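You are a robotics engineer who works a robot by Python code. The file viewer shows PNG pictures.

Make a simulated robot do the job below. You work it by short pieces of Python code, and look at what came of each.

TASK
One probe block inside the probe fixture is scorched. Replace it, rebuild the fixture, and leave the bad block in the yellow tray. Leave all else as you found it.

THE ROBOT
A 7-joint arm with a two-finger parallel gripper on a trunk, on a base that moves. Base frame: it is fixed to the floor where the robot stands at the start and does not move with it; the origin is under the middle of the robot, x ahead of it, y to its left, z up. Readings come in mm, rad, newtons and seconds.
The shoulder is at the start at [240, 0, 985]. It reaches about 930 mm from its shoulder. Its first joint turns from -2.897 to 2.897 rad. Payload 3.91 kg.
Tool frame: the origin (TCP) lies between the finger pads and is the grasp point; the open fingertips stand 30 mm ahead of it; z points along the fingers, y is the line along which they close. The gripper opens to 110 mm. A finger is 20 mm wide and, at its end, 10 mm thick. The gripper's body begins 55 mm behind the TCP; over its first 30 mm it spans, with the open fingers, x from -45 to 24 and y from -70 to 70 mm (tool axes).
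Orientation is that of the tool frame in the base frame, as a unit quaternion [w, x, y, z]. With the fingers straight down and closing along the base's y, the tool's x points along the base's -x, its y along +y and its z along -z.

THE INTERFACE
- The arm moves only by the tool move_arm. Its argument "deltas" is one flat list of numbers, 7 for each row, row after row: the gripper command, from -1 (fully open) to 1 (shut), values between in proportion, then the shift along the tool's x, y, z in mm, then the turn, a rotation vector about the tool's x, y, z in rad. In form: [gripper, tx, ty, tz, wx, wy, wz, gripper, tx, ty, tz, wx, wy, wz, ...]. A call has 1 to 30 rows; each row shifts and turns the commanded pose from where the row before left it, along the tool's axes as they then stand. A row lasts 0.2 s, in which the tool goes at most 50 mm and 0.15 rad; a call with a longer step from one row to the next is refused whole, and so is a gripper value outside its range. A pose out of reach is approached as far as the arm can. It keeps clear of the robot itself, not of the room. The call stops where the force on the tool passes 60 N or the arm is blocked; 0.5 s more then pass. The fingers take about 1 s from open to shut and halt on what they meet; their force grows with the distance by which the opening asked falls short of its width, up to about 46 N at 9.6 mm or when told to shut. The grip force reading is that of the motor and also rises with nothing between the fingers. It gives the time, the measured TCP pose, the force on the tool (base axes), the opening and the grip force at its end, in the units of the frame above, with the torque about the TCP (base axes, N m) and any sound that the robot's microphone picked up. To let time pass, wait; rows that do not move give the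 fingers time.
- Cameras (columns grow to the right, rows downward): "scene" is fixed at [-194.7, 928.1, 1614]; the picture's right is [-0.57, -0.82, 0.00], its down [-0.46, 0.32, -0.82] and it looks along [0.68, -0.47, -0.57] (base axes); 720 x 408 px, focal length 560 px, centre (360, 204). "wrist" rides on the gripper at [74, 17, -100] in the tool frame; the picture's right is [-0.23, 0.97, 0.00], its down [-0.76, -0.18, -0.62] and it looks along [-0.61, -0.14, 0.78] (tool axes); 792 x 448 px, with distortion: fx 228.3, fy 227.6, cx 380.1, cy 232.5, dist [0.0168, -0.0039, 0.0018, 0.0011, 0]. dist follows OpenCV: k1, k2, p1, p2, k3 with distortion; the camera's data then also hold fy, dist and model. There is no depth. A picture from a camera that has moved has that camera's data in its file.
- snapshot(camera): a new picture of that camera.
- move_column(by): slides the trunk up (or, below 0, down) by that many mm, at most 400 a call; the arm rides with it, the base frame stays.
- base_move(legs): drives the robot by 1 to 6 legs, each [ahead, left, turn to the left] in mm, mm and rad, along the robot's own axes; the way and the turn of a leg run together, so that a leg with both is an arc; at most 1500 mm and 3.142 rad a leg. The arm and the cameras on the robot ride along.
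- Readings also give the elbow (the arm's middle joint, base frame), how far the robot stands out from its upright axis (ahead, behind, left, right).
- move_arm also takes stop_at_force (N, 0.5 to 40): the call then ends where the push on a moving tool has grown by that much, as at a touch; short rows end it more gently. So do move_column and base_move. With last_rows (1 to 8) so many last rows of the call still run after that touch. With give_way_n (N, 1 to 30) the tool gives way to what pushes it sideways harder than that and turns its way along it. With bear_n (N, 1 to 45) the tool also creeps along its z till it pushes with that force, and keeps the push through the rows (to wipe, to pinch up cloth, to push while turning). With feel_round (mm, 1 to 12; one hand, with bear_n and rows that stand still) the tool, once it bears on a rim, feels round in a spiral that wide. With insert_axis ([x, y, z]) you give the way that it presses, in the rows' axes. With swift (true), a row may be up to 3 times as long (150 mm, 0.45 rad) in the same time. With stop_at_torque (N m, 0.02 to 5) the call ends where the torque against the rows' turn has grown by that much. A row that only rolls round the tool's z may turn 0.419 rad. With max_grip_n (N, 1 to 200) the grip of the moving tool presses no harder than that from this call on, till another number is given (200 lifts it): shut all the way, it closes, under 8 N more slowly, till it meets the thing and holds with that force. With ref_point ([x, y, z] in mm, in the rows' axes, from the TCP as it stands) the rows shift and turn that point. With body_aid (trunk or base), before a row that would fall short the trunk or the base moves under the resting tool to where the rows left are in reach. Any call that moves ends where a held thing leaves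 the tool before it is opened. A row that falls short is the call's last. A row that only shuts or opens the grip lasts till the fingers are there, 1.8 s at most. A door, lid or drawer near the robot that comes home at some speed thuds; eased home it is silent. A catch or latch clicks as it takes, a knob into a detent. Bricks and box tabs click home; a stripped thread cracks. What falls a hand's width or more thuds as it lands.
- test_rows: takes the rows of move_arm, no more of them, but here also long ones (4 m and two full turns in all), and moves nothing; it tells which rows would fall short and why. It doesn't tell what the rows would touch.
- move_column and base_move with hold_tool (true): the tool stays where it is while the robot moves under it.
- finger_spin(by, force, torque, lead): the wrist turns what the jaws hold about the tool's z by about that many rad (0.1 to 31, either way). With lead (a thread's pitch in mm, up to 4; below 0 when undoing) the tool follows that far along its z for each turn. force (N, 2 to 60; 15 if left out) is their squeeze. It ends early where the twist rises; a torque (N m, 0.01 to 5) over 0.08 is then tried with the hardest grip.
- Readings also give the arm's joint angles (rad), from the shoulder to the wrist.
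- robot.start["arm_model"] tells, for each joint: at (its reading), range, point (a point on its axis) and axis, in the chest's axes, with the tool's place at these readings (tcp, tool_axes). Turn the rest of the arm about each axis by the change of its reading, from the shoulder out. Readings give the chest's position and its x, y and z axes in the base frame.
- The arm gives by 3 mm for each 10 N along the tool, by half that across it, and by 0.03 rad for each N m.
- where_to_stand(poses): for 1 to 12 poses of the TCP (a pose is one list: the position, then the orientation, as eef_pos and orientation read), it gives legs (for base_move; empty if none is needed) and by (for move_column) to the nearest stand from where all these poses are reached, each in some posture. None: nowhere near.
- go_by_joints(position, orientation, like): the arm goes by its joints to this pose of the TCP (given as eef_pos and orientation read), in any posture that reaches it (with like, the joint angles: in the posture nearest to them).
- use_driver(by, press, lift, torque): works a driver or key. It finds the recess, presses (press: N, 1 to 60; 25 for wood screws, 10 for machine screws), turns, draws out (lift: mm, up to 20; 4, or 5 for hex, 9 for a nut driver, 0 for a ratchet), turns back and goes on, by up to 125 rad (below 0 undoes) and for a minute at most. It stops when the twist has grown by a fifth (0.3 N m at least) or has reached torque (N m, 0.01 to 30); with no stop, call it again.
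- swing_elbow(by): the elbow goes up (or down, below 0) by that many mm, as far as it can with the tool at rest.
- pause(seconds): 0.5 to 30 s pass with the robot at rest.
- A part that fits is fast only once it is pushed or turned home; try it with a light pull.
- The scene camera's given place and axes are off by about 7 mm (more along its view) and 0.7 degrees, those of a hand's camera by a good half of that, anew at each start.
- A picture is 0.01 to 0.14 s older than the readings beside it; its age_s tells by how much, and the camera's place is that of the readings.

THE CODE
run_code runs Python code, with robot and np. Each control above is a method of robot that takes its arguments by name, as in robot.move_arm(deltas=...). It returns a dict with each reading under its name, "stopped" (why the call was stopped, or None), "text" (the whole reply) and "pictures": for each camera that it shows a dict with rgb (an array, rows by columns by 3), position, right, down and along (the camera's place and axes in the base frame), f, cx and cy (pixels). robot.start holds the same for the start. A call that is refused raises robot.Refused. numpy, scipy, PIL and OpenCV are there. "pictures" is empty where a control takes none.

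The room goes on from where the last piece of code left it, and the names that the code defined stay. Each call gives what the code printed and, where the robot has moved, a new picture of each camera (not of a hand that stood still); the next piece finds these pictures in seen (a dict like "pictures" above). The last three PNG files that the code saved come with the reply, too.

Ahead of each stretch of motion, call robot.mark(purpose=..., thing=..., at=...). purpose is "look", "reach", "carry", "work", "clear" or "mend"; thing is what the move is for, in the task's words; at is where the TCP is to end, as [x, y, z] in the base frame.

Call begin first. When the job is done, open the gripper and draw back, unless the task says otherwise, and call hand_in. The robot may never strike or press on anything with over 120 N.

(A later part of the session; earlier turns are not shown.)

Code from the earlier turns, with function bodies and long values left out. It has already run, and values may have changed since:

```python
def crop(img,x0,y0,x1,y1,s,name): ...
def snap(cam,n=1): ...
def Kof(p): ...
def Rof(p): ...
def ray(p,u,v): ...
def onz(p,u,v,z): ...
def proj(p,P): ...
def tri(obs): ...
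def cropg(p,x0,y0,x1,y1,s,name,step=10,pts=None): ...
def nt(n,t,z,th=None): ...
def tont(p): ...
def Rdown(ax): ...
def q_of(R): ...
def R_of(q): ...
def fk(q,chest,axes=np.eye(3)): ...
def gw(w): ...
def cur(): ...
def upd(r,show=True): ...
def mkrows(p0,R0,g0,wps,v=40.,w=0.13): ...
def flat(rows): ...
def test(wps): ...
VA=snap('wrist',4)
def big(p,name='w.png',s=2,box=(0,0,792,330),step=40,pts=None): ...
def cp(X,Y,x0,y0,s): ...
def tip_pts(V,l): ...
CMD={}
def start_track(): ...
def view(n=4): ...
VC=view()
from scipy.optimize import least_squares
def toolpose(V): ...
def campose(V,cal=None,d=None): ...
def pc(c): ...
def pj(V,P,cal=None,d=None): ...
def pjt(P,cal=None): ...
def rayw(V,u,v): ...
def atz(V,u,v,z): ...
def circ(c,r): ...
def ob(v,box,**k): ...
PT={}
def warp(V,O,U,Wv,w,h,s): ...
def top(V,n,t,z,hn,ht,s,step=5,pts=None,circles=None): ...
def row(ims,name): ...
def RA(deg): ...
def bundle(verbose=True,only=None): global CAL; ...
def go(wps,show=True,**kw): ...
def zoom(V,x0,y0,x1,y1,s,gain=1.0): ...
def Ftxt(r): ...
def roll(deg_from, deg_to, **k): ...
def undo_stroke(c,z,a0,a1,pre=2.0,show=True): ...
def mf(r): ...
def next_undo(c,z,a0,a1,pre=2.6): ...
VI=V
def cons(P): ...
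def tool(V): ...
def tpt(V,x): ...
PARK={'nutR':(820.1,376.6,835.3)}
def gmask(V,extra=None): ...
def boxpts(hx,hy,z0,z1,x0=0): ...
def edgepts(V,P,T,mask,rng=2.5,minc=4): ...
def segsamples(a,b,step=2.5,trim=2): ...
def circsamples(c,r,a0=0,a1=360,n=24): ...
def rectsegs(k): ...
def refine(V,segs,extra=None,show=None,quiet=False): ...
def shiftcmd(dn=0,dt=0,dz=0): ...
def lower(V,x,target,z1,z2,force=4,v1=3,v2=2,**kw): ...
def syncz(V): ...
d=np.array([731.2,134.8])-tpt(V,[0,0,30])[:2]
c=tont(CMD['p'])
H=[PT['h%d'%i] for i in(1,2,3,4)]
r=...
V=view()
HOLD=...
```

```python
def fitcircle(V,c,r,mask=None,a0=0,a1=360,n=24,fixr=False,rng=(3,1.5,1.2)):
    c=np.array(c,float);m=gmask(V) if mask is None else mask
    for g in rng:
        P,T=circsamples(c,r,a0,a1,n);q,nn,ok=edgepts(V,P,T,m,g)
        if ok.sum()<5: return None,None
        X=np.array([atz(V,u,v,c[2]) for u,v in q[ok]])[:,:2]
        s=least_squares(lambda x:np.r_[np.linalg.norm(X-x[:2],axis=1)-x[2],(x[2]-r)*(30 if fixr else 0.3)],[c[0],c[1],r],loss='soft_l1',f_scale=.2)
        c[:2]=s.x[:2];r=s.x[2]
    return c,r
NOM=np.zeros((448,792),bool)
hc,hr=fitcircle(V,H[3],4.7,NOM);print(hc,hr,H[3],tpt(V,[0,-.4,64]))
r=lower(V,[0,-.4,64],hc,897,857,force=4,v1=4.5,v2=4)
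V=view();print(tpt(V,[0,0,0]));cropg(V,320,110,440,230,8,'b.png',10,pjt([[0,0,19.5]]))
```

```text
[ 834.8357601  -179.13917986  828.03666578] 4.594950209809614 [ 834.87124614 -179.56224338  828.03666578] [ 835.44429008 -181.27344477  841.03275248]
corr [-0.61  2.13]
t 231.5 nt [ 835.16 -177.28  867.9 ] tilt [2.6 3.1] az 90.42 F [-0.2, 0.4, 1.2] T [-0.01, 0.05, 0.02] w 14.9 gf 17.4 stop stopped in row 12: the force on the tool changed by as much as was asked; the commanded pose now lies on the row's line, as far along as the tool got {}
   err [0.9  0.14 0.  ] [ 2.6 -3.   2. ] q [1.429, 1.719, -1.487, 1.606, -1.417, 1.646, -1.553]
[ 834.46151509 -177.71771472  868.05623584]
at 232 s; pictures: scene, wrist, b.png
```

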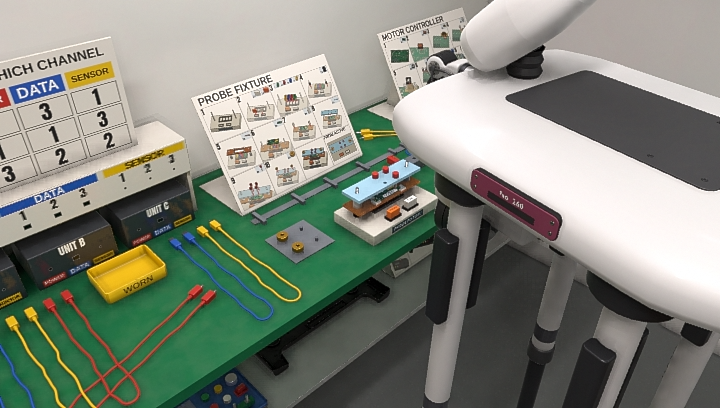

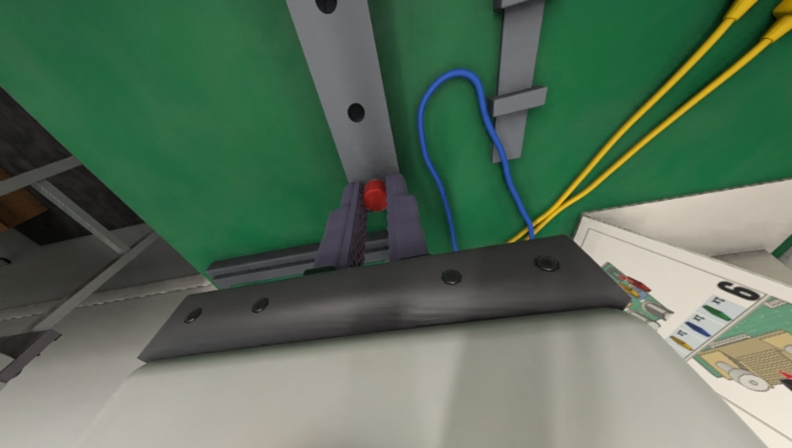

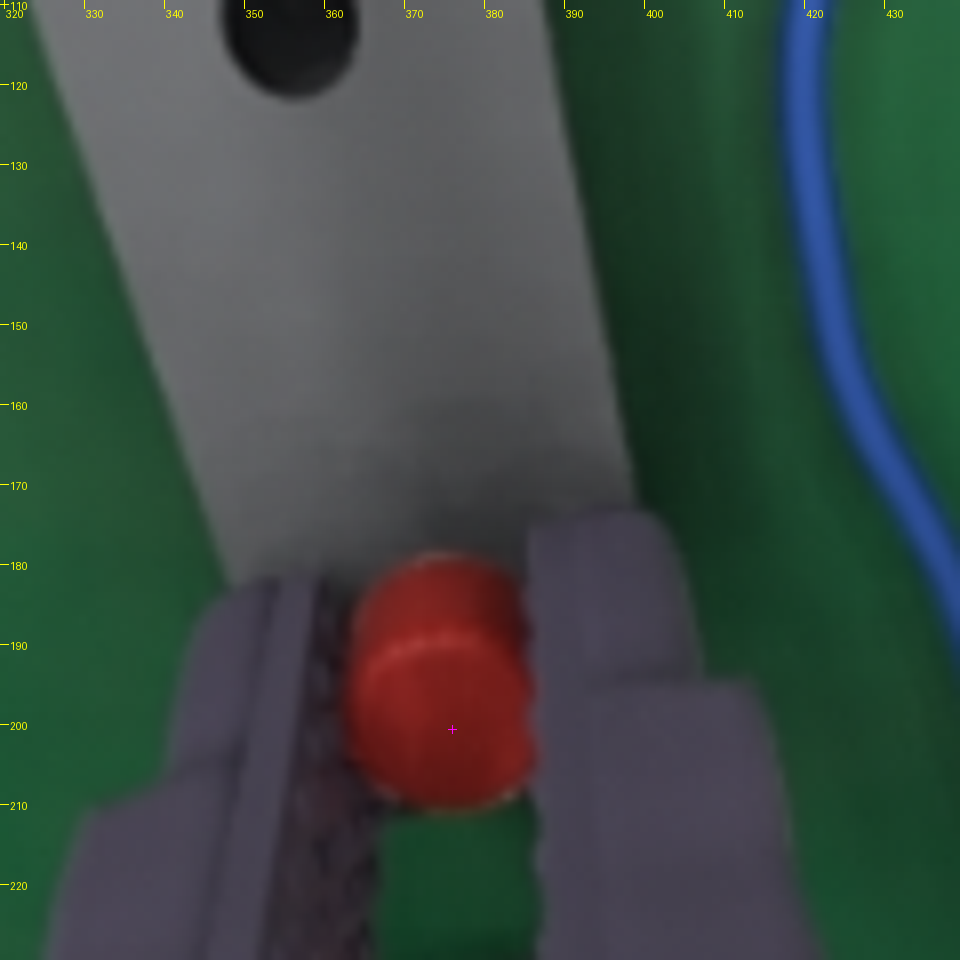

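```python
PARK['pinA']=(3,tuple(tool(V)[0]))
def faredge(V,u=376,v0=205,v1=217):
    col=V['rgb'][v0:v1,u-1:u+2].astype(float).mean(1);red=col[:,0]-0.5*(col[:,1]+col[:,2]);g=-np.diff(red);j=int(np.argmax(g))
    w=np.clip(g[max(j-1,0):j+2],0,None);return v0+.5+(w@np.arange(max(j-1,0),max(j-1,0)+len(w)))/w.sum()
E0=faredge(V);print(E0)
def release_up(z,w,thing,v=15):
    c=tont(CMD['p']);robot.mark(purpose='clear',thing=thing,at=list(nt(c[0],c[1],z)))
    return go([dict(g=gw(w)),dict(p=nt(c[0],c[1],z),v=v)],show=False)
def pin_out(k,hi,name):
    P=PT['pin'+k]
    release_up(895,22.5,'red pin')
    robot.mark(purpose='reach',thing=name,at=list(nt(P[0],P[1],924.3)))
    c=tont(CMD['p'])
    go([dict(p=nt(c[0]-10,c[1]+30,930),v=40),dict(p=nt(P[0]+12,P[1]-35,960),v=45),dict(p=nt(P[0],P[1],952),v=22),dict(p=nt(P[0],P[1],943),v=9)])
    V=view(2);pc_,pr=fitcircle(V,P,8.1,NOM,200,340,14,fixr=True);d=pc_[:2]-tpt(V,[0,0,30])[:2];print('pin seen',pc_.round(1),'corr',d.round(2))
    assert np.abs(d).max()<3
    c=tont(CMD['p'])[:2]+d*0.8
    r=go([dict(p=nt(*c,937),v=6),dict(p=nt(*c,924.3),v=6.5)],stop_at_force=6);assert not r['stopped']
    r=go([dict(g=1)],max_grip_n=20);assert 13.5<r['width']<16.5
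    robot.mark(purpose='carry',thing=name+' to the pin holder',at=list(nt(*H[hi][:2],868)))
    r=go([dict(p=nt(*c,932),v=4)],stop_at_force=12,show=False);assert not r['stopped']
    go([dict(p=nt(c[0],c[1],978),v=18),dict(p=nt(c[0]+15,c[1]-25,985),v=30),dict(p=nt(H[hi][0]-8,H[hi][1]+15,950),v=45),dict(p=nt(*H[hi][:2],925),v=20),dict(p=nt(*H[hi][:2],906),v=10)])
    V=view(2);x=-(faredge(V)-E0)/1.4
    hc,hr=fitcircle(V,H[hi],4.6,NOM);print('x in hand',round(x,2),'hole',hc.round(1),round(hr,2))
    assert np.abs(hc-H[hi]).max()<3 and abs(x)<2.5
    r=lower(V,[x,-.4,64],hc,897,863,force=4,v1=4.5,v2=4.5)
    V=view(2);PARK['pin'+k]=(hi,tuple(tool(V)[0]));print(PARK['pin'+k])
    assert tool(V)[0][2]<871
    return V
V=pin_out('B',2,'second red pin')
```

```text
210.63863636363635
t 235.6 nt [763.65 134.08 944.  ] tilt [1.3 1.5] az 90.42 F [0.0, 0.0, -0.5] T [0.01, -0.06, 0.01] w 22.8 gf 0.0 stop None {}
   err [ 0.2  -1.48  1.  ] [ 1.3 -1.5  2. ] q [1.302, 1.892, -1.19, 2.29, -1.082, 1.625, -0.677]
pin seen [763.6 135.8 904.4] corr [0.01 2.17]
t 236.9 nt [764.4 137.4 925.3] tilt [2.6 3.1] az 90.42 F [0.0, 0.0, 0.3] T [0.01, -0.01, 0.01] w 22.8 gf 0.1 stop None {}
   err [0.95 0.11 1.  ] [ 2.6 -3.   2. ] q [1.288, 1.88, -1.234, 2.313, -1.121, 1.595, -0.66]
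t 238.1 nt [764.22 137.53 925.3 ] tilt [2.6 3.1] az 90.42 F [-0.3, -0.8, -0.1] T [0.03, -0.03, -0.01] w 14.8 gf 17.5 stop None {}
   err [0.77 0.24 1.  ] [ 2.6 -3.   2. ] q [1.29, 1.878, -1.234, 2.313, -1.121, 1.595, -0.66]
   >> {'mean force: [-0.07, -0.29, -0.17]'}
t 242.1 nt [ 835.82 -134.11  906.1 ] tilt [2.6 3.1] az 90.42 F [-1.0, 1.0, -0.5] T [0.02, 0.0, 0.03] w 14.8 gf 17.4 stop None {}
   err [1.03 0.1  0.1 ] [ 2.6 -3.   2. ] q [1.421, 1.761, -1.417, 1.695, -1.361, 1.693, -1.442]
x in hand 3.38 hole [ 833.5 -133.1  828. ] 4.61
Traceback (most recent call last):
  File "code44", line 31, in <module>
    V=pin_out('B',2,'second red pin')
  File "code44", line 26, in pin_out
    assert np.abs(hc-H[hi]).max()<3 and abs(x)<2.5
           ^^^^^^^^^^^^^^^^^^^^^^^^^^^^^^^^^^^^^^^
AssertionError
at 242 s; pictures: scene, wrist
```

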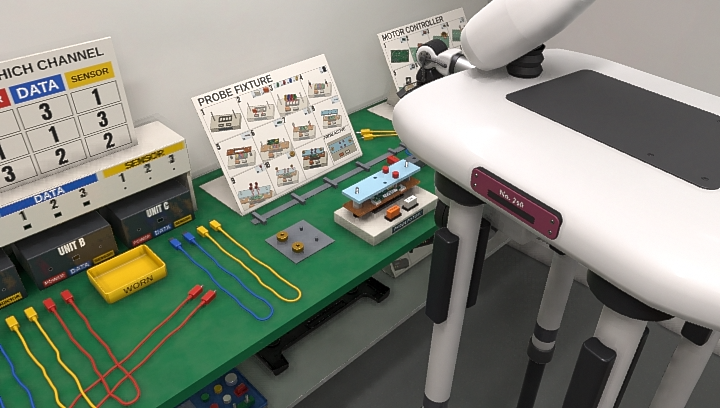

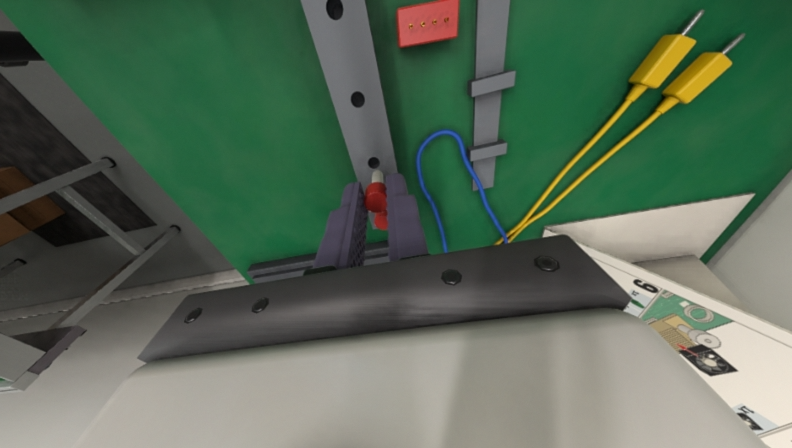

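```python
Vref=V;V=view()
def nearedge(V,u=376,v0=173,v1=186):
    col=V['rgb'][v0:v1,u-1:u+2].astype(float).mean(1);g=-np.diff(col[:,1]);j=int(np.argmax(g))
    w=np.clip(g[max(j-1,0):j+2],0,None);return v0+.5+(w@np.arange(max(j-1,0),max(j-1,0)+len(w)))/w.sum()
print(nearedge(V))
cropg(V,320,110,440,230,8,'b.png',10,pjt([[0,0,19.5],[0,0,50],[0,0,60],[0,0,65],[0,0,70]]))
print(fitcircle(V,H[2],4.6,NOM),tpt(V,[0,0,64]))
```

```text
181.65129151291512
(array([ 833.45890977, -133.14042792,  828.03666578]), np.float64(4.616703397422243)) [ 836.2904377  -134.41192817  842.5447192 ]
at 242 s; pictures: b.png
```

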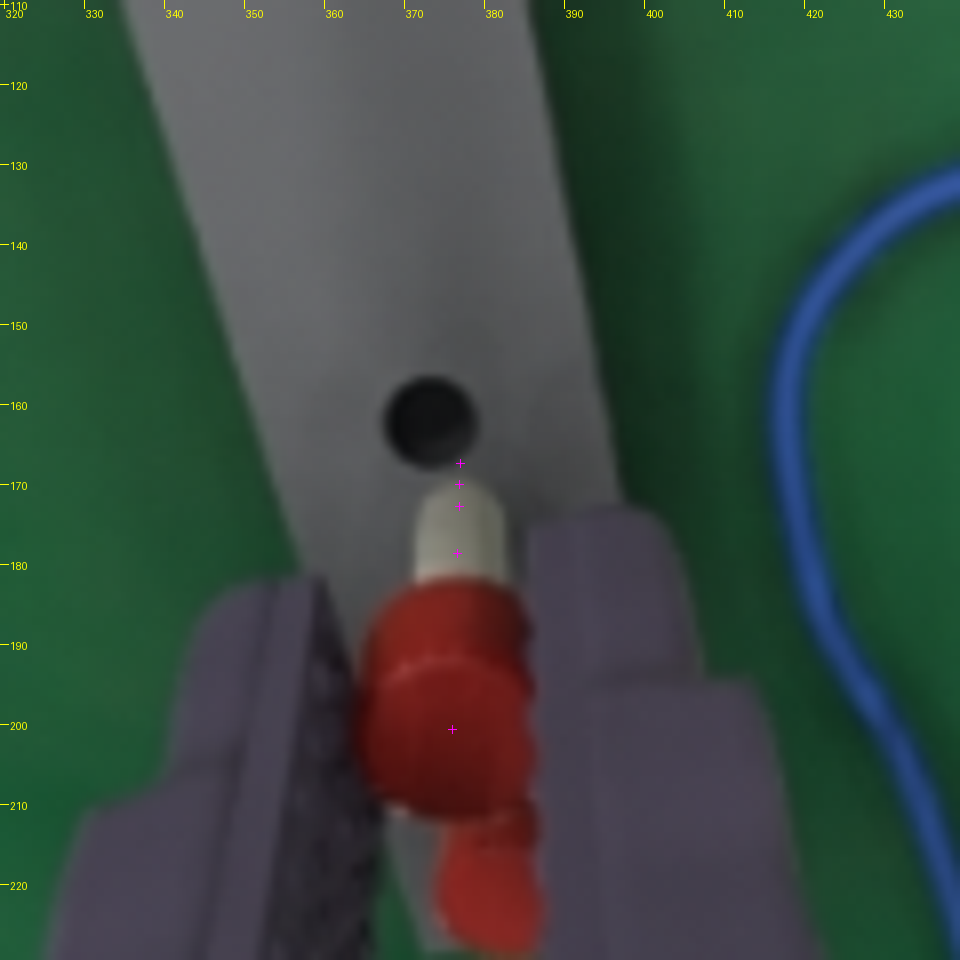

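```python
x=-(nearedge(V)-179.0)/1.4
c=tont(CMD['p'])[:2]+np.array([-1.9,2.7])
r=go([dict(p=nt(*c,896),v=4)])
V=view(2);hc,hr=fitcircle(V,H[2],4.6,NOM,20,160,14,fixr=True);d=hc[:2]-tpt(V,[x,0,64])[:2];print(hc,tpt(V,[x,0,64]),d)
cropg(V,320,110,440,230,8,'b.png',10,pj(V,circ(hc,4.6)[::4]))
if np.abs(d).max()<1.6:
    c=c+0.6*d
    r=go([dict(p=nt(*c,892),v=4),dict(p=nt(*c,863),v=4.5)],stop_at_force=4)
    V=view(2);PARK['pinB']=(2,tuple(tool(V)[0]));print(PARK['pinB'])
```

```text
t 242.9 nt [ 834.34 -130.22  895.3 ] tilt [1.3 1.5] az 90.58 F [0.2, -0.7, -0.4] T [-0.05, 0.05, 0.02] w 14.8 gf 17.4 stop None {}
   err [ 1.45  1.3  -0.7 ] [ 1.3 -1.5  4.9] q [1.426, 1.749, -1.429, 1.717, -1.372, 1.681, -1.429]
[ 833.28114599 -135.5433644   828.03666578] [ 834.46538795 -132.01647173  831.46412697] [-1.18424196 -3.52689266]
at 243 s; pictures: scene, wrist, b.png
```

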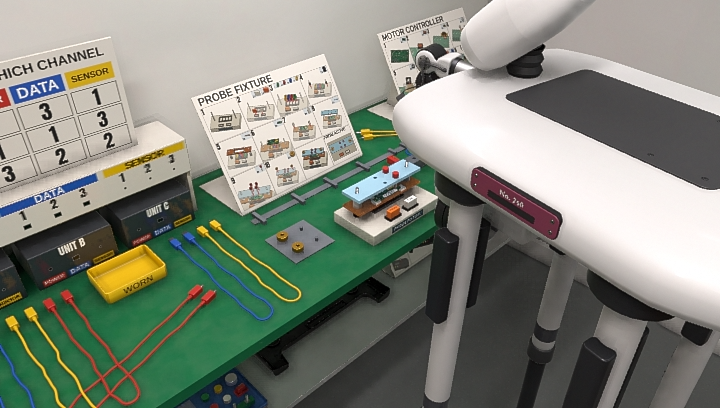

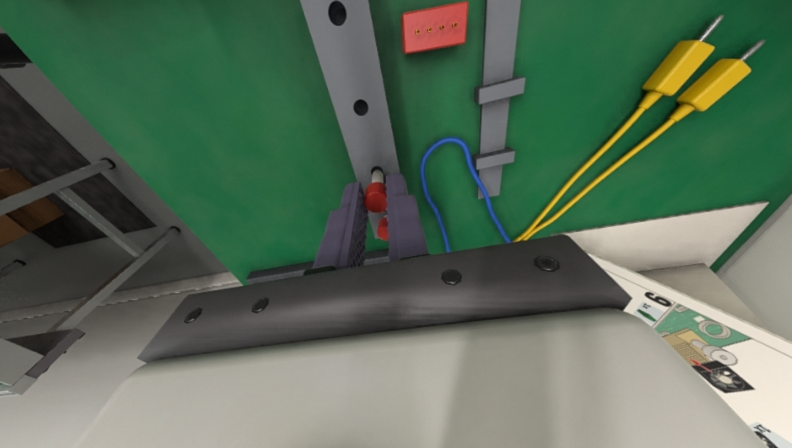

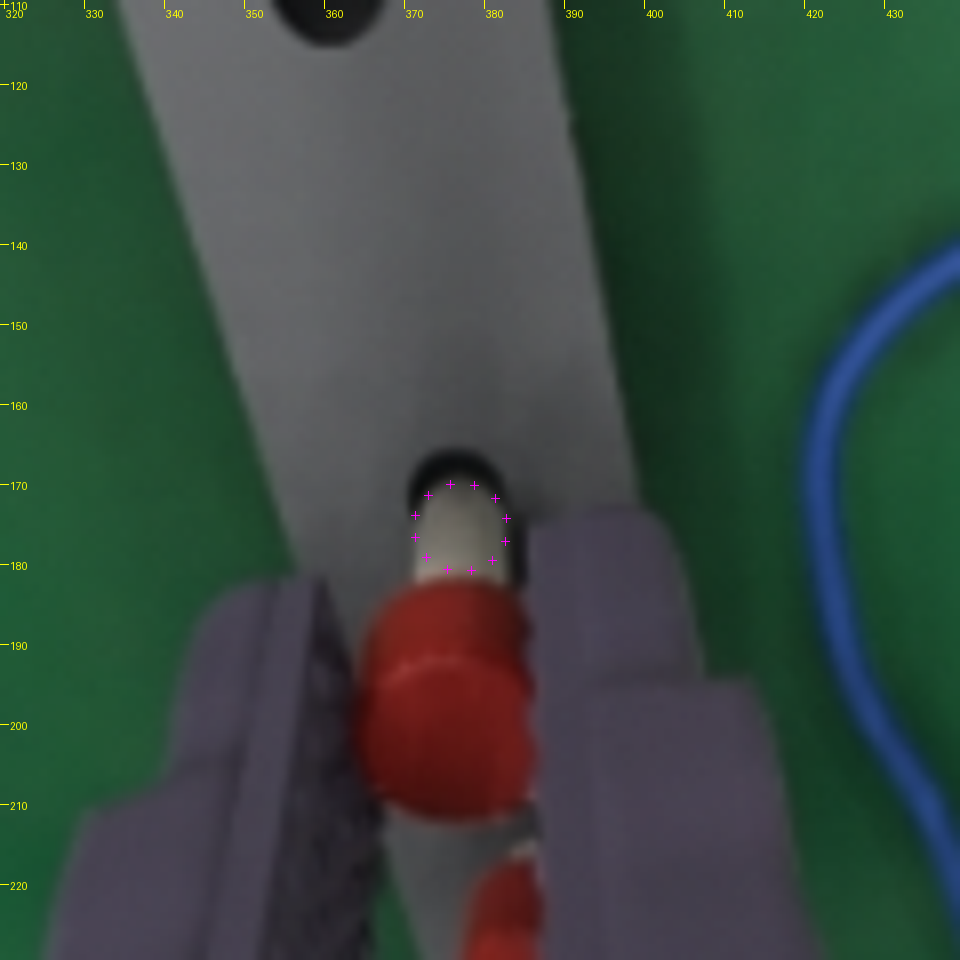

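```python
def hole_via(V,hi):
    # place of hole hi in this view's frame, from the free hole before it
    h,_=fitcircle(V,H[hi-1],4.6,NOM);return h+np.array([0.4,-45.2,0])
hc=hole_via(V,2);print(hc,atz(V,376.4,171.3,828));d=hc[:2]-tpt(V,[x,0,64])[:2];print(d)
assert np.abs(d).max()<1.8
c=c+0.6*d
r=go([dict(p=nt(*c,892),v=4),dict(p=nt(*c,863),v=4.5)],stop_at_force=4)
V=view(2);PARK['pinB']=(2,tuple(tool(V)[0]));print(PARK['pinB'])
```

```text
[ 833.65028266 -132.05595259  828.03533868] [ 833.519251  -132.0305371  828.       ]
[-0.81510529 -0.03948086]
t 245.3 nt [ 834.29 -131.12  870.1 ] tilt [2.6 3.1] az 90.42 F [0.0, -0.1, 1.1] T [-0.02, 0.01, -0.01] w 14.8 gf 17.9 stop stopped in row 9: the force on the tool changed by as much as was asked; the commanded pose now lies on the row's line, as far along as the tool got {}
   err [1.89 0.41 0.  ] [ 2.6 -3.   2. ] q [1.435, 1.717, -1.466, 1.74, -1.407, 1.646, -1.422]
(2, (np.float64(833.7466724694286), np.float64(-130.7158734368971), np.float64(870.1703147093596)))
at 245 s; pictures: scene, wrist
```

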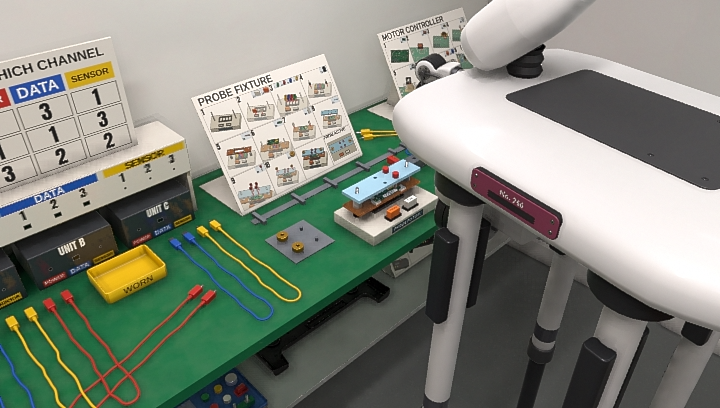

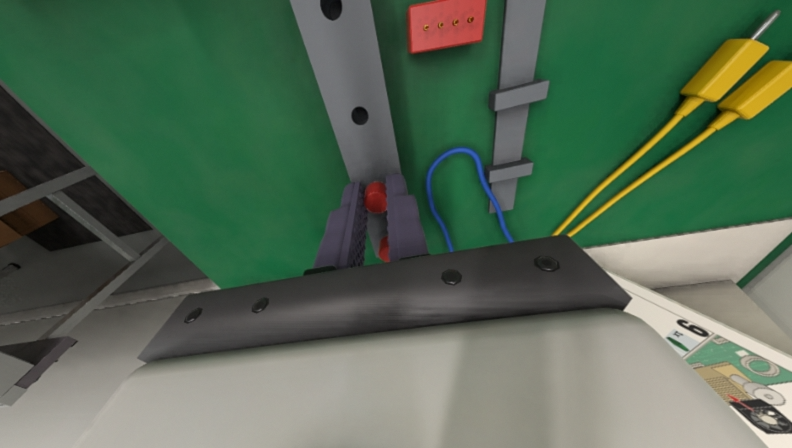

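```python
VM=V
shiftcmd(1.0,0.3,0)
HS={3:np.array([834.2,-178.0,828]),2:np.array([833.7,-132.8,828]),1:np.array([833.4,-87.7,828]),0:np.array([833.1,-42.6,828])}
def pin_out(k,hi,name):
    P=PT['pin'+k]
    release_up(896,22.5,'red pin')
    robot.mark(purpose='reach',thing=name,at=list(nt(P[0],P[1],924.3)))
    c=tont(CMD['p'])
    go([dict(p=nt(c[0]-10,c[1]+25,935),v=40),dict(p=nt(P[0]+12,P[1]-25,960),v=45),dict(p=nt(P[0],P[1],952),v=15),dict(p=nt(P[0],P[1],943),v=9)])
    V=view(2);pc_,pr=fitcircle(V,P,8.1,NOM,200,340,14,fixr=True);d=pc_[:2]-tpt(V,[0,0,30])[:2];print('pin seen',pc_.round(1),'corr',d.round(2))
    assert np.abs(d).max()<3
    c=tont(CMD['p'])[:2]+d*0.5
    r=go([dict(p=nt(*c,937),v=6),dict(p=nt(*c,924.0),v=6.5)],stop_at_force=6);assert not r['stopped']
    r=go([dict(g=1)],max_grip_n=20,show=False);assert 13.5<r['width']<16.5
    robot.mark(purpose='carry',thing=name+' to the pin holder',at=list(nt(*H[hi][:2],868)))
    r=go([dict(p=nt(*c,932),v=4)],stop_at_force=12,show=False);assert not r['stopped']
    h=HS[hi]
    go([dict(p=nt(c[0],c[1],978),v=18),dict(p=nt(c[0]+15,c[1]-25,985),v=30),dict(p=nt(h[0]-8,h[1]+12,950),v=45),dict(p=nt(*h[:2],925),v=15),dict(p=nt(*h[:2],906),v=10)])
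    V=view(2);x=-(nearedge(V)-179.0)/1.4;HV.append(V)
    hc,hr=fitcircle(V,h,4.6,NOM);d=hc[:2]-tpt(V,[0,-.2,64])[:2];print('x in hand',round(x,2),'hole',hc.round(1),round(hr,2),'d',d.round(2))
    assert np.abs(hc-h).max()<3 and abs(x)<2.5
    c=tont(CMD['p'])[:2]+0.7*d-np.array([0,x])
    r=go([dict(p=nt(*c,896),v=5),dict(p=nt(*c,863),v=4.5)],stop_at_force=4)
    V=view(2);PARK['pin'+k]=(hi,tuple(tool(V)[0]));print(np.round(PARK['pin'+k][1],1))
    assert tool(V)[0][2]<872
    return V
HV=[]
V=pin_out('C',1,'third red pin')
V=pin_out('D',0,'fourth red pin')
```

```text
t 248.9 nt [731.91 100.31 942.9 ] tilt [1.3 1.5] az 90.42 F [0.5, 0.4, 0.0] T [0.0, 0.0, -0.01] w 23.0 gf 0.1 stop None {}
   err [ 0.52  1.22 -0.1 ] [ 1.3 -1.5  2. ] q [1.471, 1.89, -1.155, 2.351, -1.056, 1.62, -0.782]
pin seen [732.2  99.1 904.3] corr [ 0.84 -0.84]
t 250.3 nt [733.18  98.17 924.8 ] tilt [2.6 3.1] az 90.42 F [0.1, -0.2, 0.2] T [0.02, 0.0, 0.0] w 23.0 gf 0.0 stop None {}
   err [ 1.37 -0.5   0.8 ] [ 2.6 -3.   2. ] q [1.471, 1.871, -1.203, 2.374, -1.101, 1.593, -0.778]
   >> {'mean force: [0.03, -0.29, 0.21]'}
t 255.1 nt [832.69 -88.08 904.2 ] tilt [2.6 3.1] az 90.42 F [0.2, 0.3, 0.2] T [-0.01, -0.01, -0.01] w 14.9 gf 17.8 stop None {}
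   err [-0.71 -0.38 -1.8 ] [ 2.6 -3.   2. ] q [1.414, 1.751, -1.393, 1.817, -1.349, 1.693, -1.311]
x in hand -0.53 hole [833.1 -87.8 828. ] 4.49 d [0.26 0.03]
t 257.9 nt [833.47 -87.1  867.3 ] tilt [2.6 3.1] az 90.42 F [0.1, -1.3, 0.6] T [-0.02, 0.0, 0.0] w 14.9 gf 17.7 stop stopped in row 11: the force on the tool changed by as much as was asked; the commanded pose now lies on the row's line, as far along as the tool got {}
   err [-0.12  0.05  0.  ] [ 2.6 -3.   2. ] q [1.419, 1.709, -1.449, 1.845, -1.403, 1.646, -1.3]
[833.  -87.7 868.4]
t 261.7 nt [766.78  98.49 945.5 ] tilt [2.6 3.1] az 90.58 F [0.3, 0.1, 0.4] T [0.0, 0.01, 0.0] w 22.8 gf 0.1 stop None {}
   err [ 3.27 -0.77  2.5 ] [ 2.6 -3.   4.9] q [1.375, 1.874, -1.199, 2.257, -1.103, 1.646, -0.785]
pin seen [764.8  99.2 904.5] corr [-1.12  1.41]
t 263.0 nt [762.87  99.34 924.6 ] tilt [1.3 1.5] az 90.58 F [0.5, 0.4, 0.2] T [-0.01, 0.03, 0.01] w 22.8 gf 0.1 stop None {}
   err [-0.08 -0.62  0.6 ] [ 1.3 -1.5  4.9] q [1.375, 1.855, -1.243, 2.288, -1.143, 1.618, -0.773]
   >> {'mean force: [-0.31, 0.34, -0.1]'}
t 267.4 nt [833.6  -41.61 907.6 ] tilt [1.3 1.5] az 90.58 F [0.5, 0.0, -0.2] T [-0.02, 0.0, -0.02] w 14.7 gf 17.2 stop None {}
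   err [0.5  0.99 1.6 ] [ 1.3 -1.5  4.9] q [1.381, 1.759, -1.375, 1.906, -1.326, 1.688, -1.185]
x in hand -1.11 hole [832.9 -42.6 828. ] 4.51 d [-0.78 -0.83]
t 270.2 nt [833.99 -41.67 868.3 ] tilt [1.3 1.5] az 90.58 F [-0.3, 0.0, 0.8] T [-0.02, 0.03, 0.03] w 14.7 gf 17.5 stop stopped in row 11: the force on the tool changed by as much as was asked; the commanded pose now lies on the row's line, as far along as the tool got {}
   err [1.44 0.4  0.  ] [ 1.3 -1.5  4.9] q [1.388, 1.714, -1.438, 1.937, -1.389, 1.639, -1.176]
[833.4 -42.3 868.8]
at 270 s; pictures: scene, wrist
```

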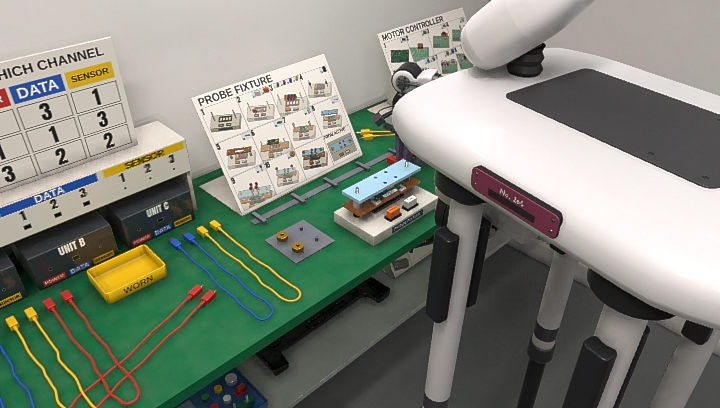

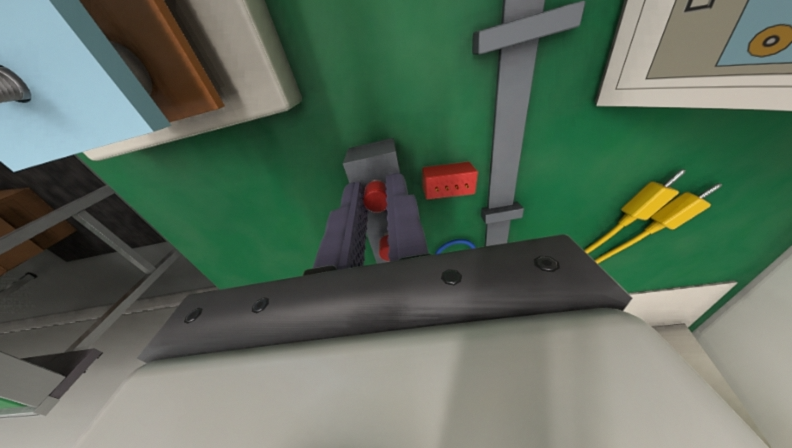

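```python
VN=V
cropg(VA,540,0,792,200,5,'a.png',10)
cropg(VI,570,50,792,300,5,'b.png',10)
cropg(VN,0,0,320,180,5,'c.png',10)
```

```text
at 270 s; pictures: a.png, b.png, c.png
```

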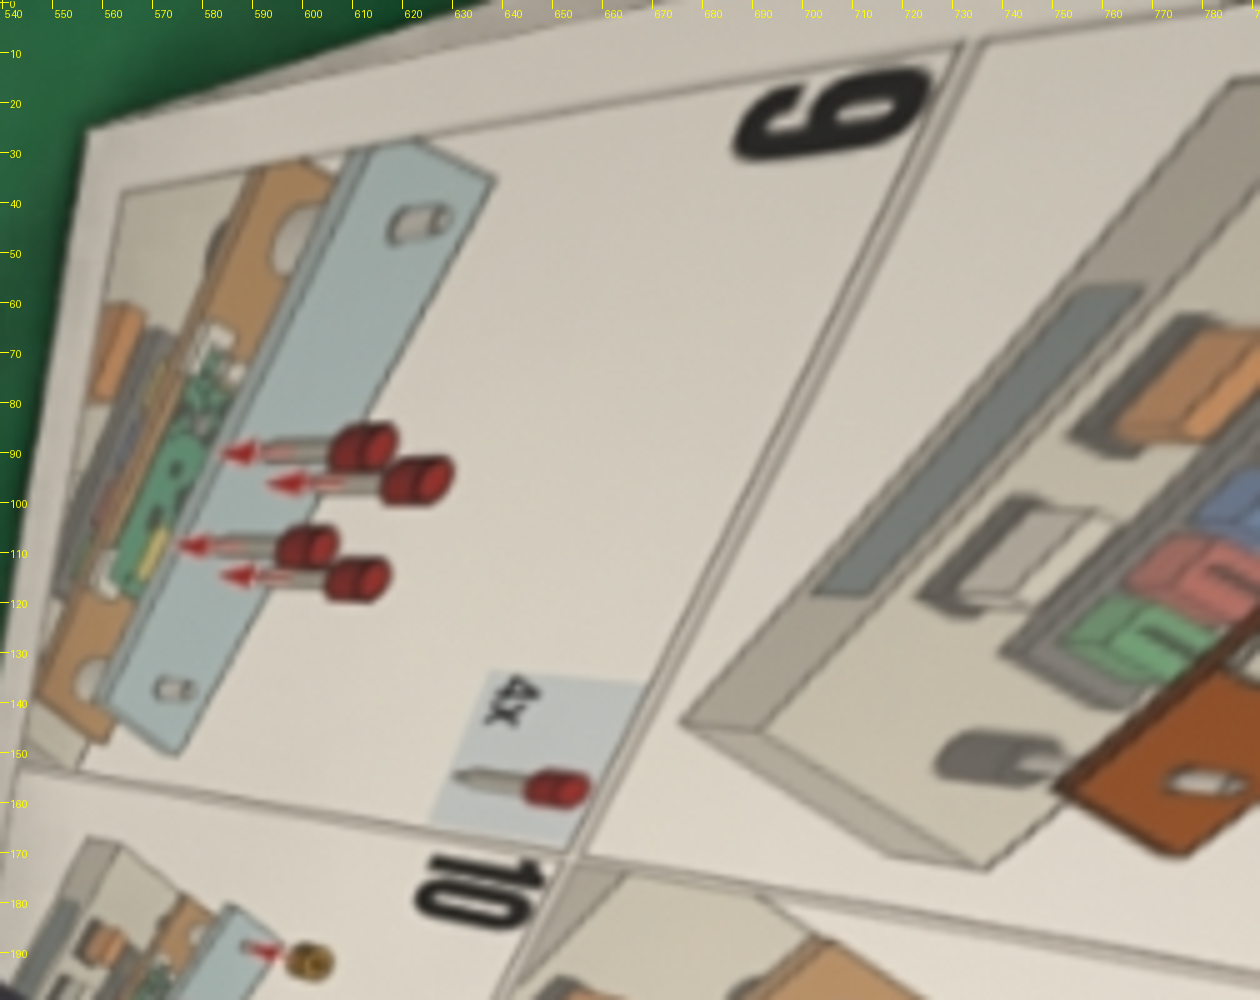

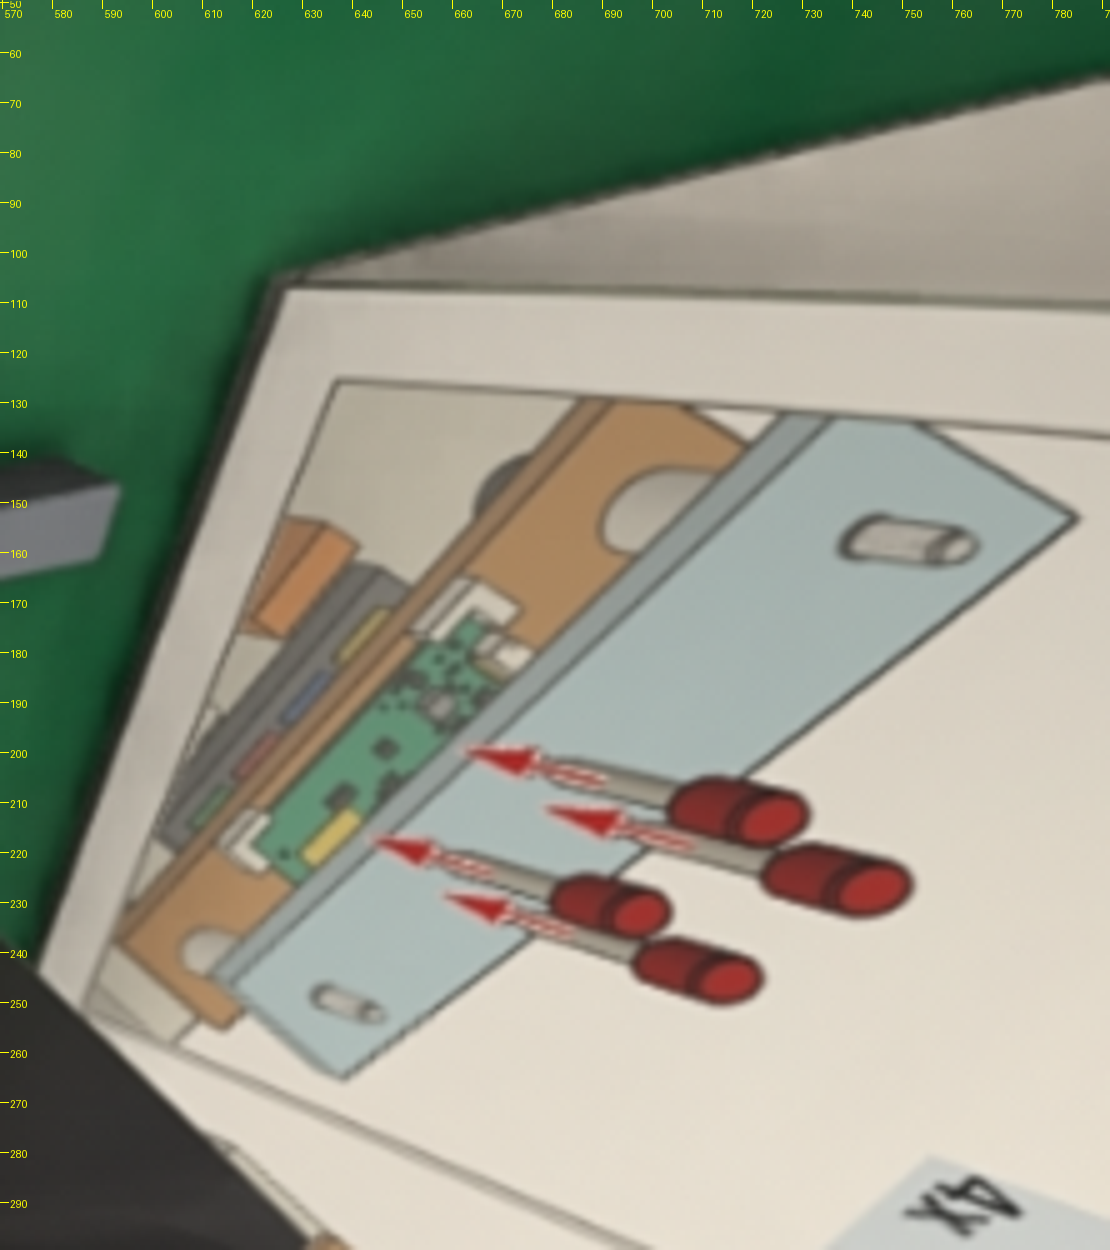

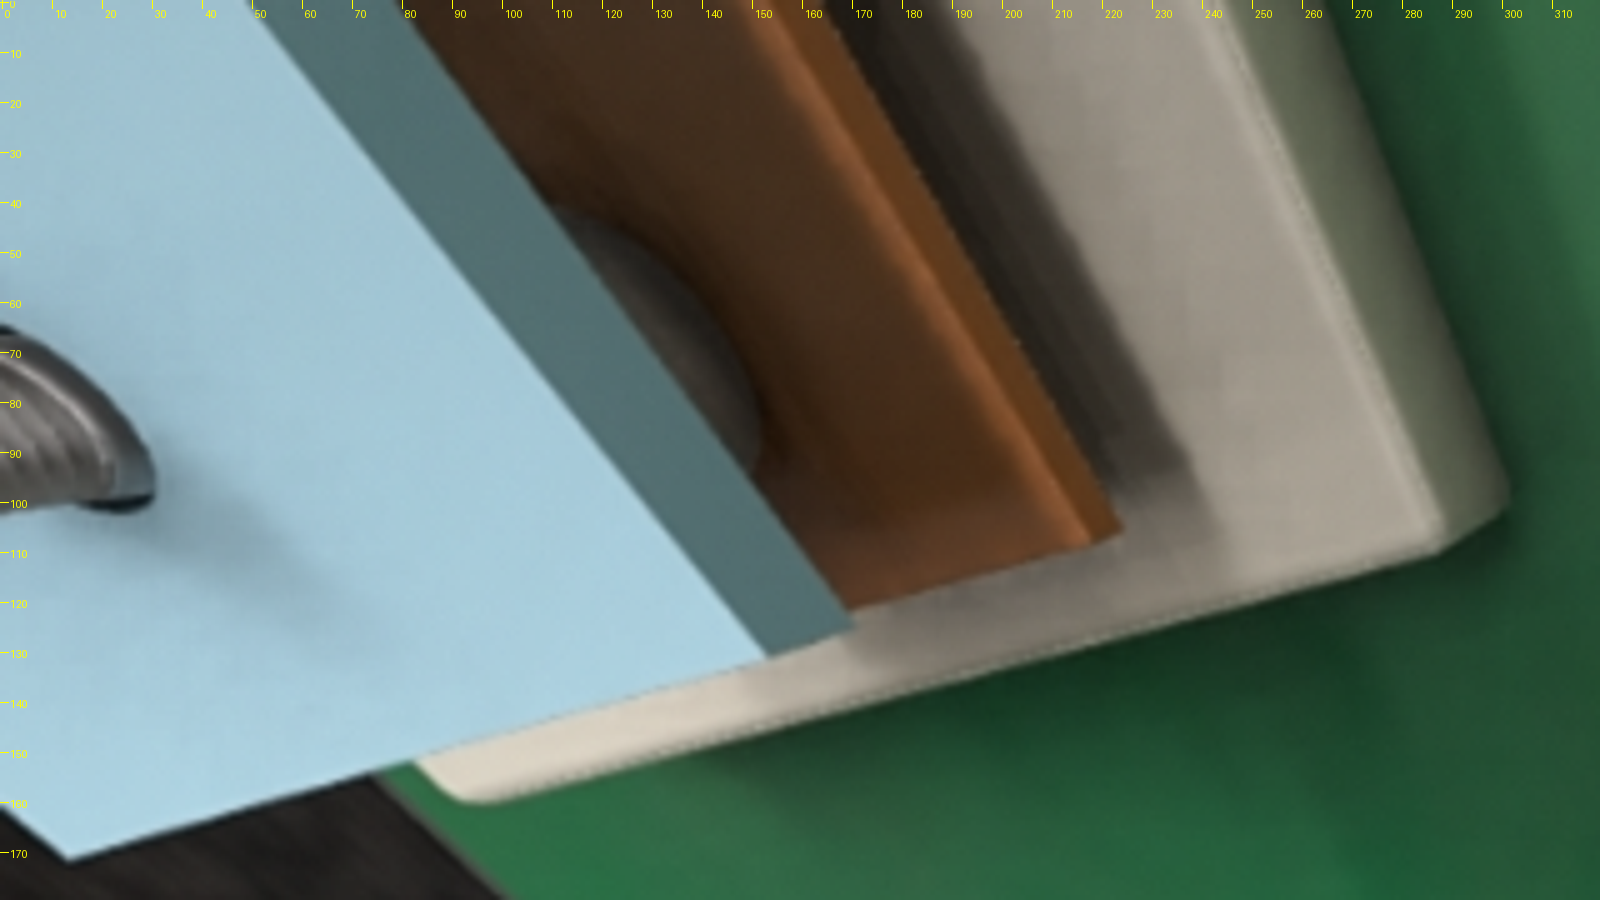

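```python
def triw(obs):
    A=np.zeros((3,3));b=np.zeros(3)
    for V,(u,v) in obs:
        o,r=rayw(V,u,v);M=np.eye(3)-np.outer(r,r);A+=M;b+=M@o
    X=np.linalg.solve(A,b);return X,[np.round(pj(V,X)[0]-uv,1) for V,uv in obs]
for a,b in(((87,130),(286,290)),((122,191),(335,381)),((498,180),(1079,518)),((490,670),(931,1156)),((178,757),(344,1079))):
    print(triw([(VA,cp(*a,540,0,5)),(VI,cp(*b,570,50,5))]))
print(triw([(VC,(599.5,131.5)),(VN,(597.5,105))]))
def onn(V,uv,n):
    o,r=rayw(V,*uv);return o+r*(n-o[0])/r[0]
a=atz(VN,*cp(770,658,0,0,5),892.7);print(a,atz(VN,*cp(67,863,0,0,5),892.7),onn(VN,cp(856,628,0,0,5),a[0]))
b=atz(VN,*cp(1090,545,0,0,5),854.8);print(b,onn(VN,cp(1124,531,0,0,5),b[0]))
```

```text
(array([964.75691268, 389.69965845, 805.05062742]), [array([-0.,  0.]), array([ 0.1, -0.1])])
(array([969.16620437, 380.3307922 , 810.49453656]), [array([-0.2,  0.2]), array([ 0.3, -0.2])])
(array([994.82417772, 374.11545827, 852.35168238]), [array([-0.2,  0.2]), array([ 0.5, -0.2])])
(array([1006.23229046,  308.77779627,  869.8979167 ]), [array([-0.1,  0.1]), array([ 0.3, -0. ])])
(array([988.02582253, 286.45884488, 835.02172129]), [array([ 0.1, -0. ]), array([-0.2,  0. ])])
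(array([974.15946281, -28.12191416, 810.59682293]), [array([-0.2,  0. ]), array([ 0.3, -0.1])])
[777.30383115  22.22873769 892.7       ] [718.45990099  21.5271041  892.7       ] [777.30383115  22.23278094 885.20224975]
[776.0964635  22.2789389 854.8      ] [776.0964635   22.43537222 848.96324011]
at 270 s; pictures: none, as the robot has not moved
```

```python
shiftcmd(0.7,0,0.4)
release_up(896,26,'red pin')
robot.mark(purpose='reach',thing='blue top plate',at=list(nt(747.2,127.1,912)))
c=tont(CMD['p'])
go([dict(p=nt(c[0]-10,c[1]+15,935),v=40,g=gw(72)),dict(p=nt(757,100,955),v=42),dict(p=nt(747.2,127.1,945),v=15),dict(p=nt(747.2,127.1,932),v=7)])
V=view();VQ=V;big(V)
top(V,747,150,892.7,40,95,8,step=10,circles=[(PT['pin'+k][0],PT['pin'+k][1],4.6) for k in 'ABCD']+[(746.5,212.6,4.6)]).save('b.png')
```

```text
t 274.3 nt [748.31 127.09 933.6 ] tilt [2.8 0.2] az 90.26 F [-0.3, 0.8, 0.1] T [0.0, 0.0, 0.01] w 72.3 gf 0.0 stop None {}
   err [ 1.11 -0.01  1.6 ] [-0.2 -2.8 -0.8] q [1.349, 1.873, -1.194, 2.344, -1.094, 1.613, -0.672]
at 274 s; pictures: scene, wrist, w.png, b.png
```

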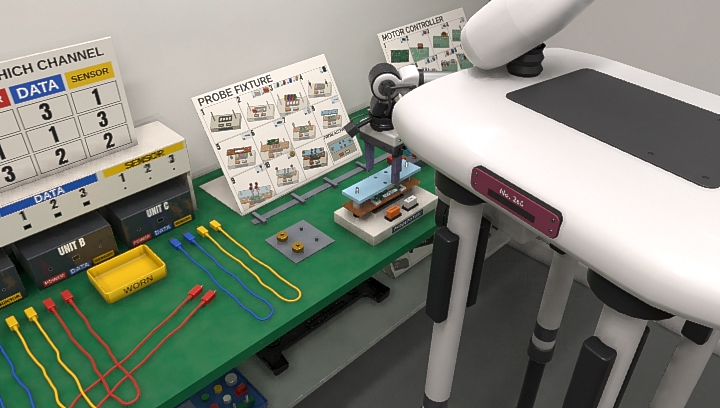

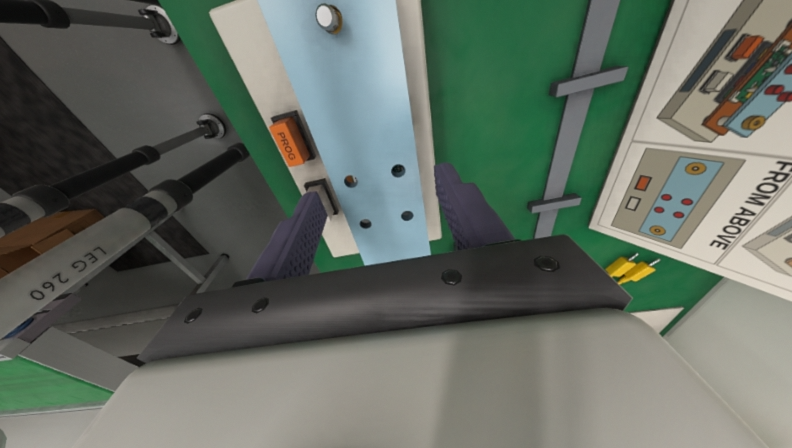

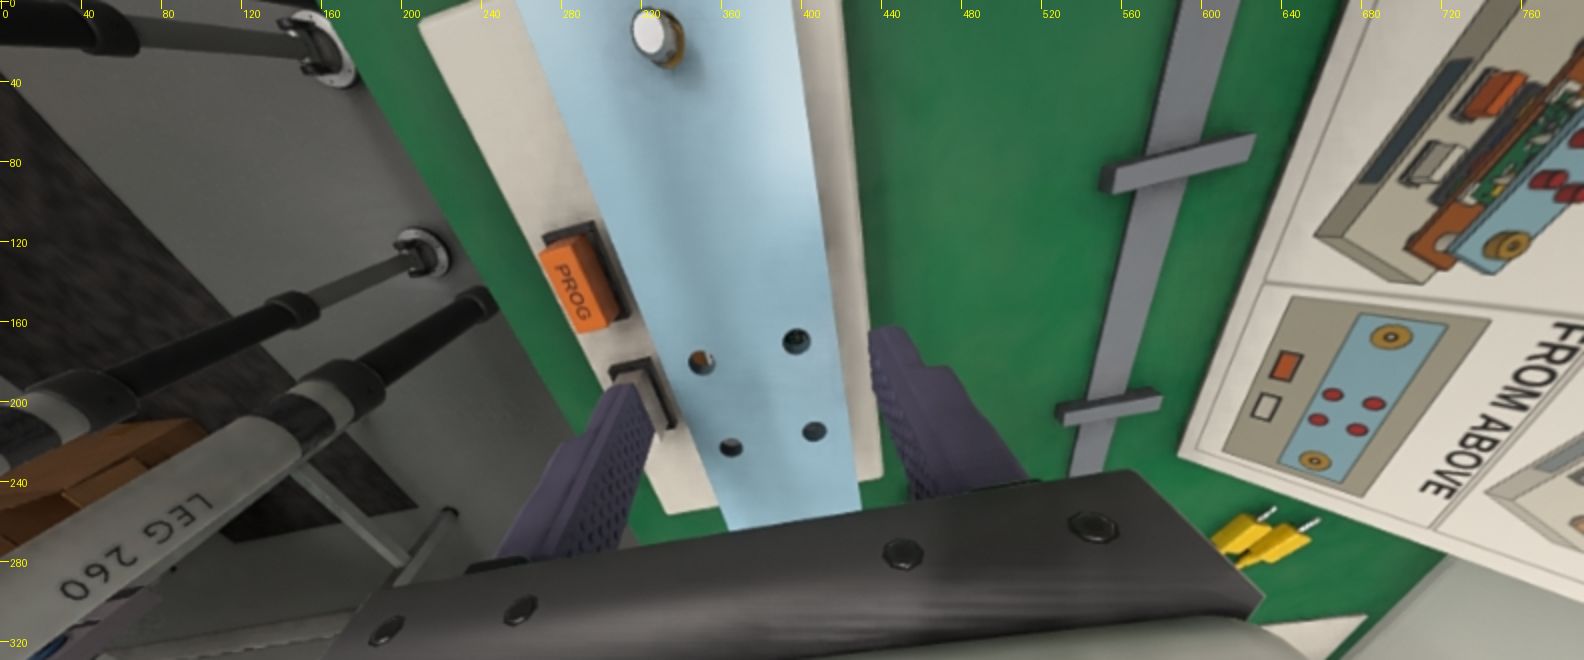

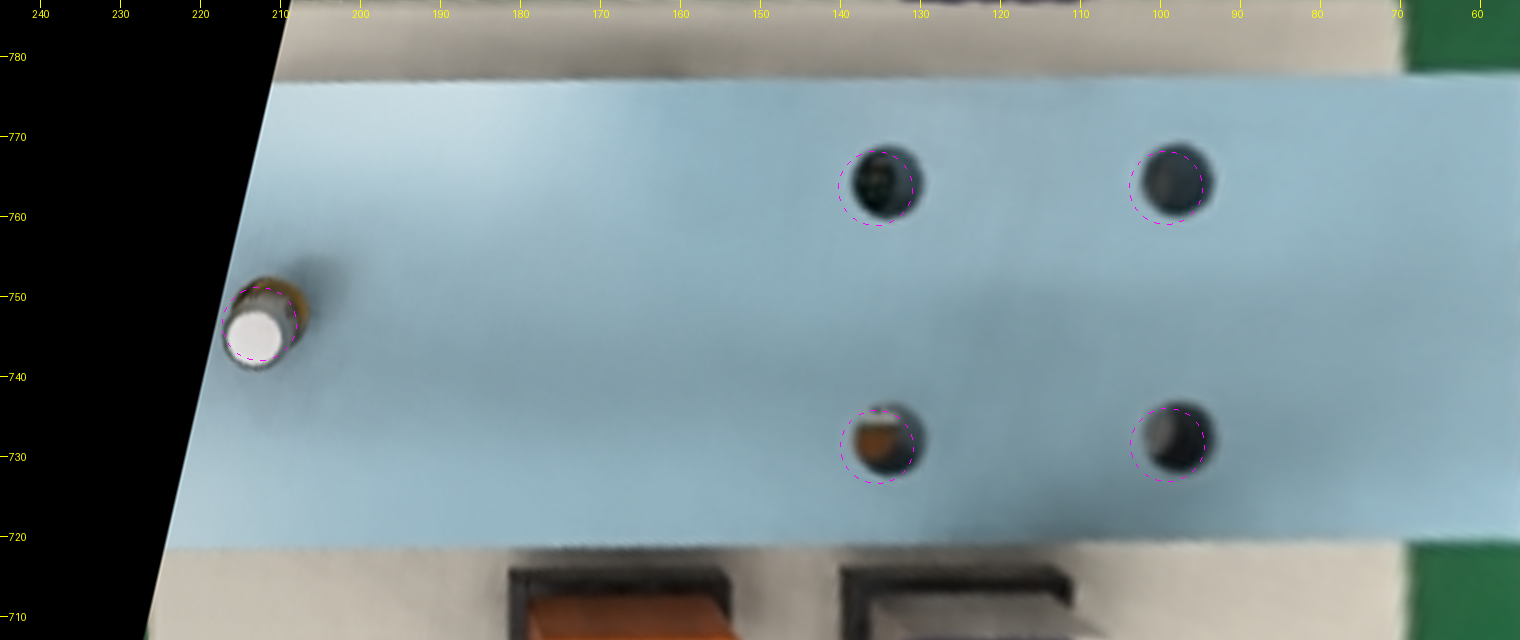

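```python
REF={}
c=np.array([746.9,127.1])
r=go([dict(p=nt(*c,911),v=7)],stop_at_force=6);assert not r['stopped']
r=go([dict(g=1)],max_grip_n=30)
REF['blue0']=view()
robot.mark(purpose='carry',thing='blue top plate to its rest',at=list(nt(918,308,837)))
r=go([dict(p=nt(*c,938),v=4.5)],stop_at_force=8)
V=REF['blue1']=view();big(V)
```

```text
t 275.6 nt [746.09 125.94 912.1 ] tilt [2.8 0.2] az 90.26 F [0.0, 0.4, 0.1] T [-0.04, 0.0, 0.0] w 72.3 gf 0.1 stop None {}
   err [-0.81 -1.16  1.1 ] [-0.2 -2.8 -0.8] q [1.353, 1.85, -1.248, 2.375, -1.147, 1.583, -0.663]
t 276.8 nt [747.63 127.3  911.5 ] tilt [2.8 0.2] az 90.26 F [0.9, -0.3, 0.0] T [-0.04, 0.0, 0.0] w 57.7 gf 27.0 stop None {}
   err [0.73 0.2  0.5 ] [-0.2 -2.8 -0.8] q [1.353, 1.852, -1.244, 2.374, -1.145, 1.585, -0.663]
   >> {'mean force: [-0.06, 0.04, 0.25]'}
t 278.5 nt [747.38 127.04 938.5 ] tilt [2.8 0.2] az 90.26 F [0.7, -0.9, -1.1] T [0.02, 0.0, -0.02] w 57.7 gf 27.1 stop None {}
   err [ 0.48 -0.06  0.5 ] [-0.2 -2.8 -0.8] q [1.351, 1.876, -1.18, 2.337, -1.082, 1.623, -0.675]
at 279 s; pictures: scene, wrist, w.png
```

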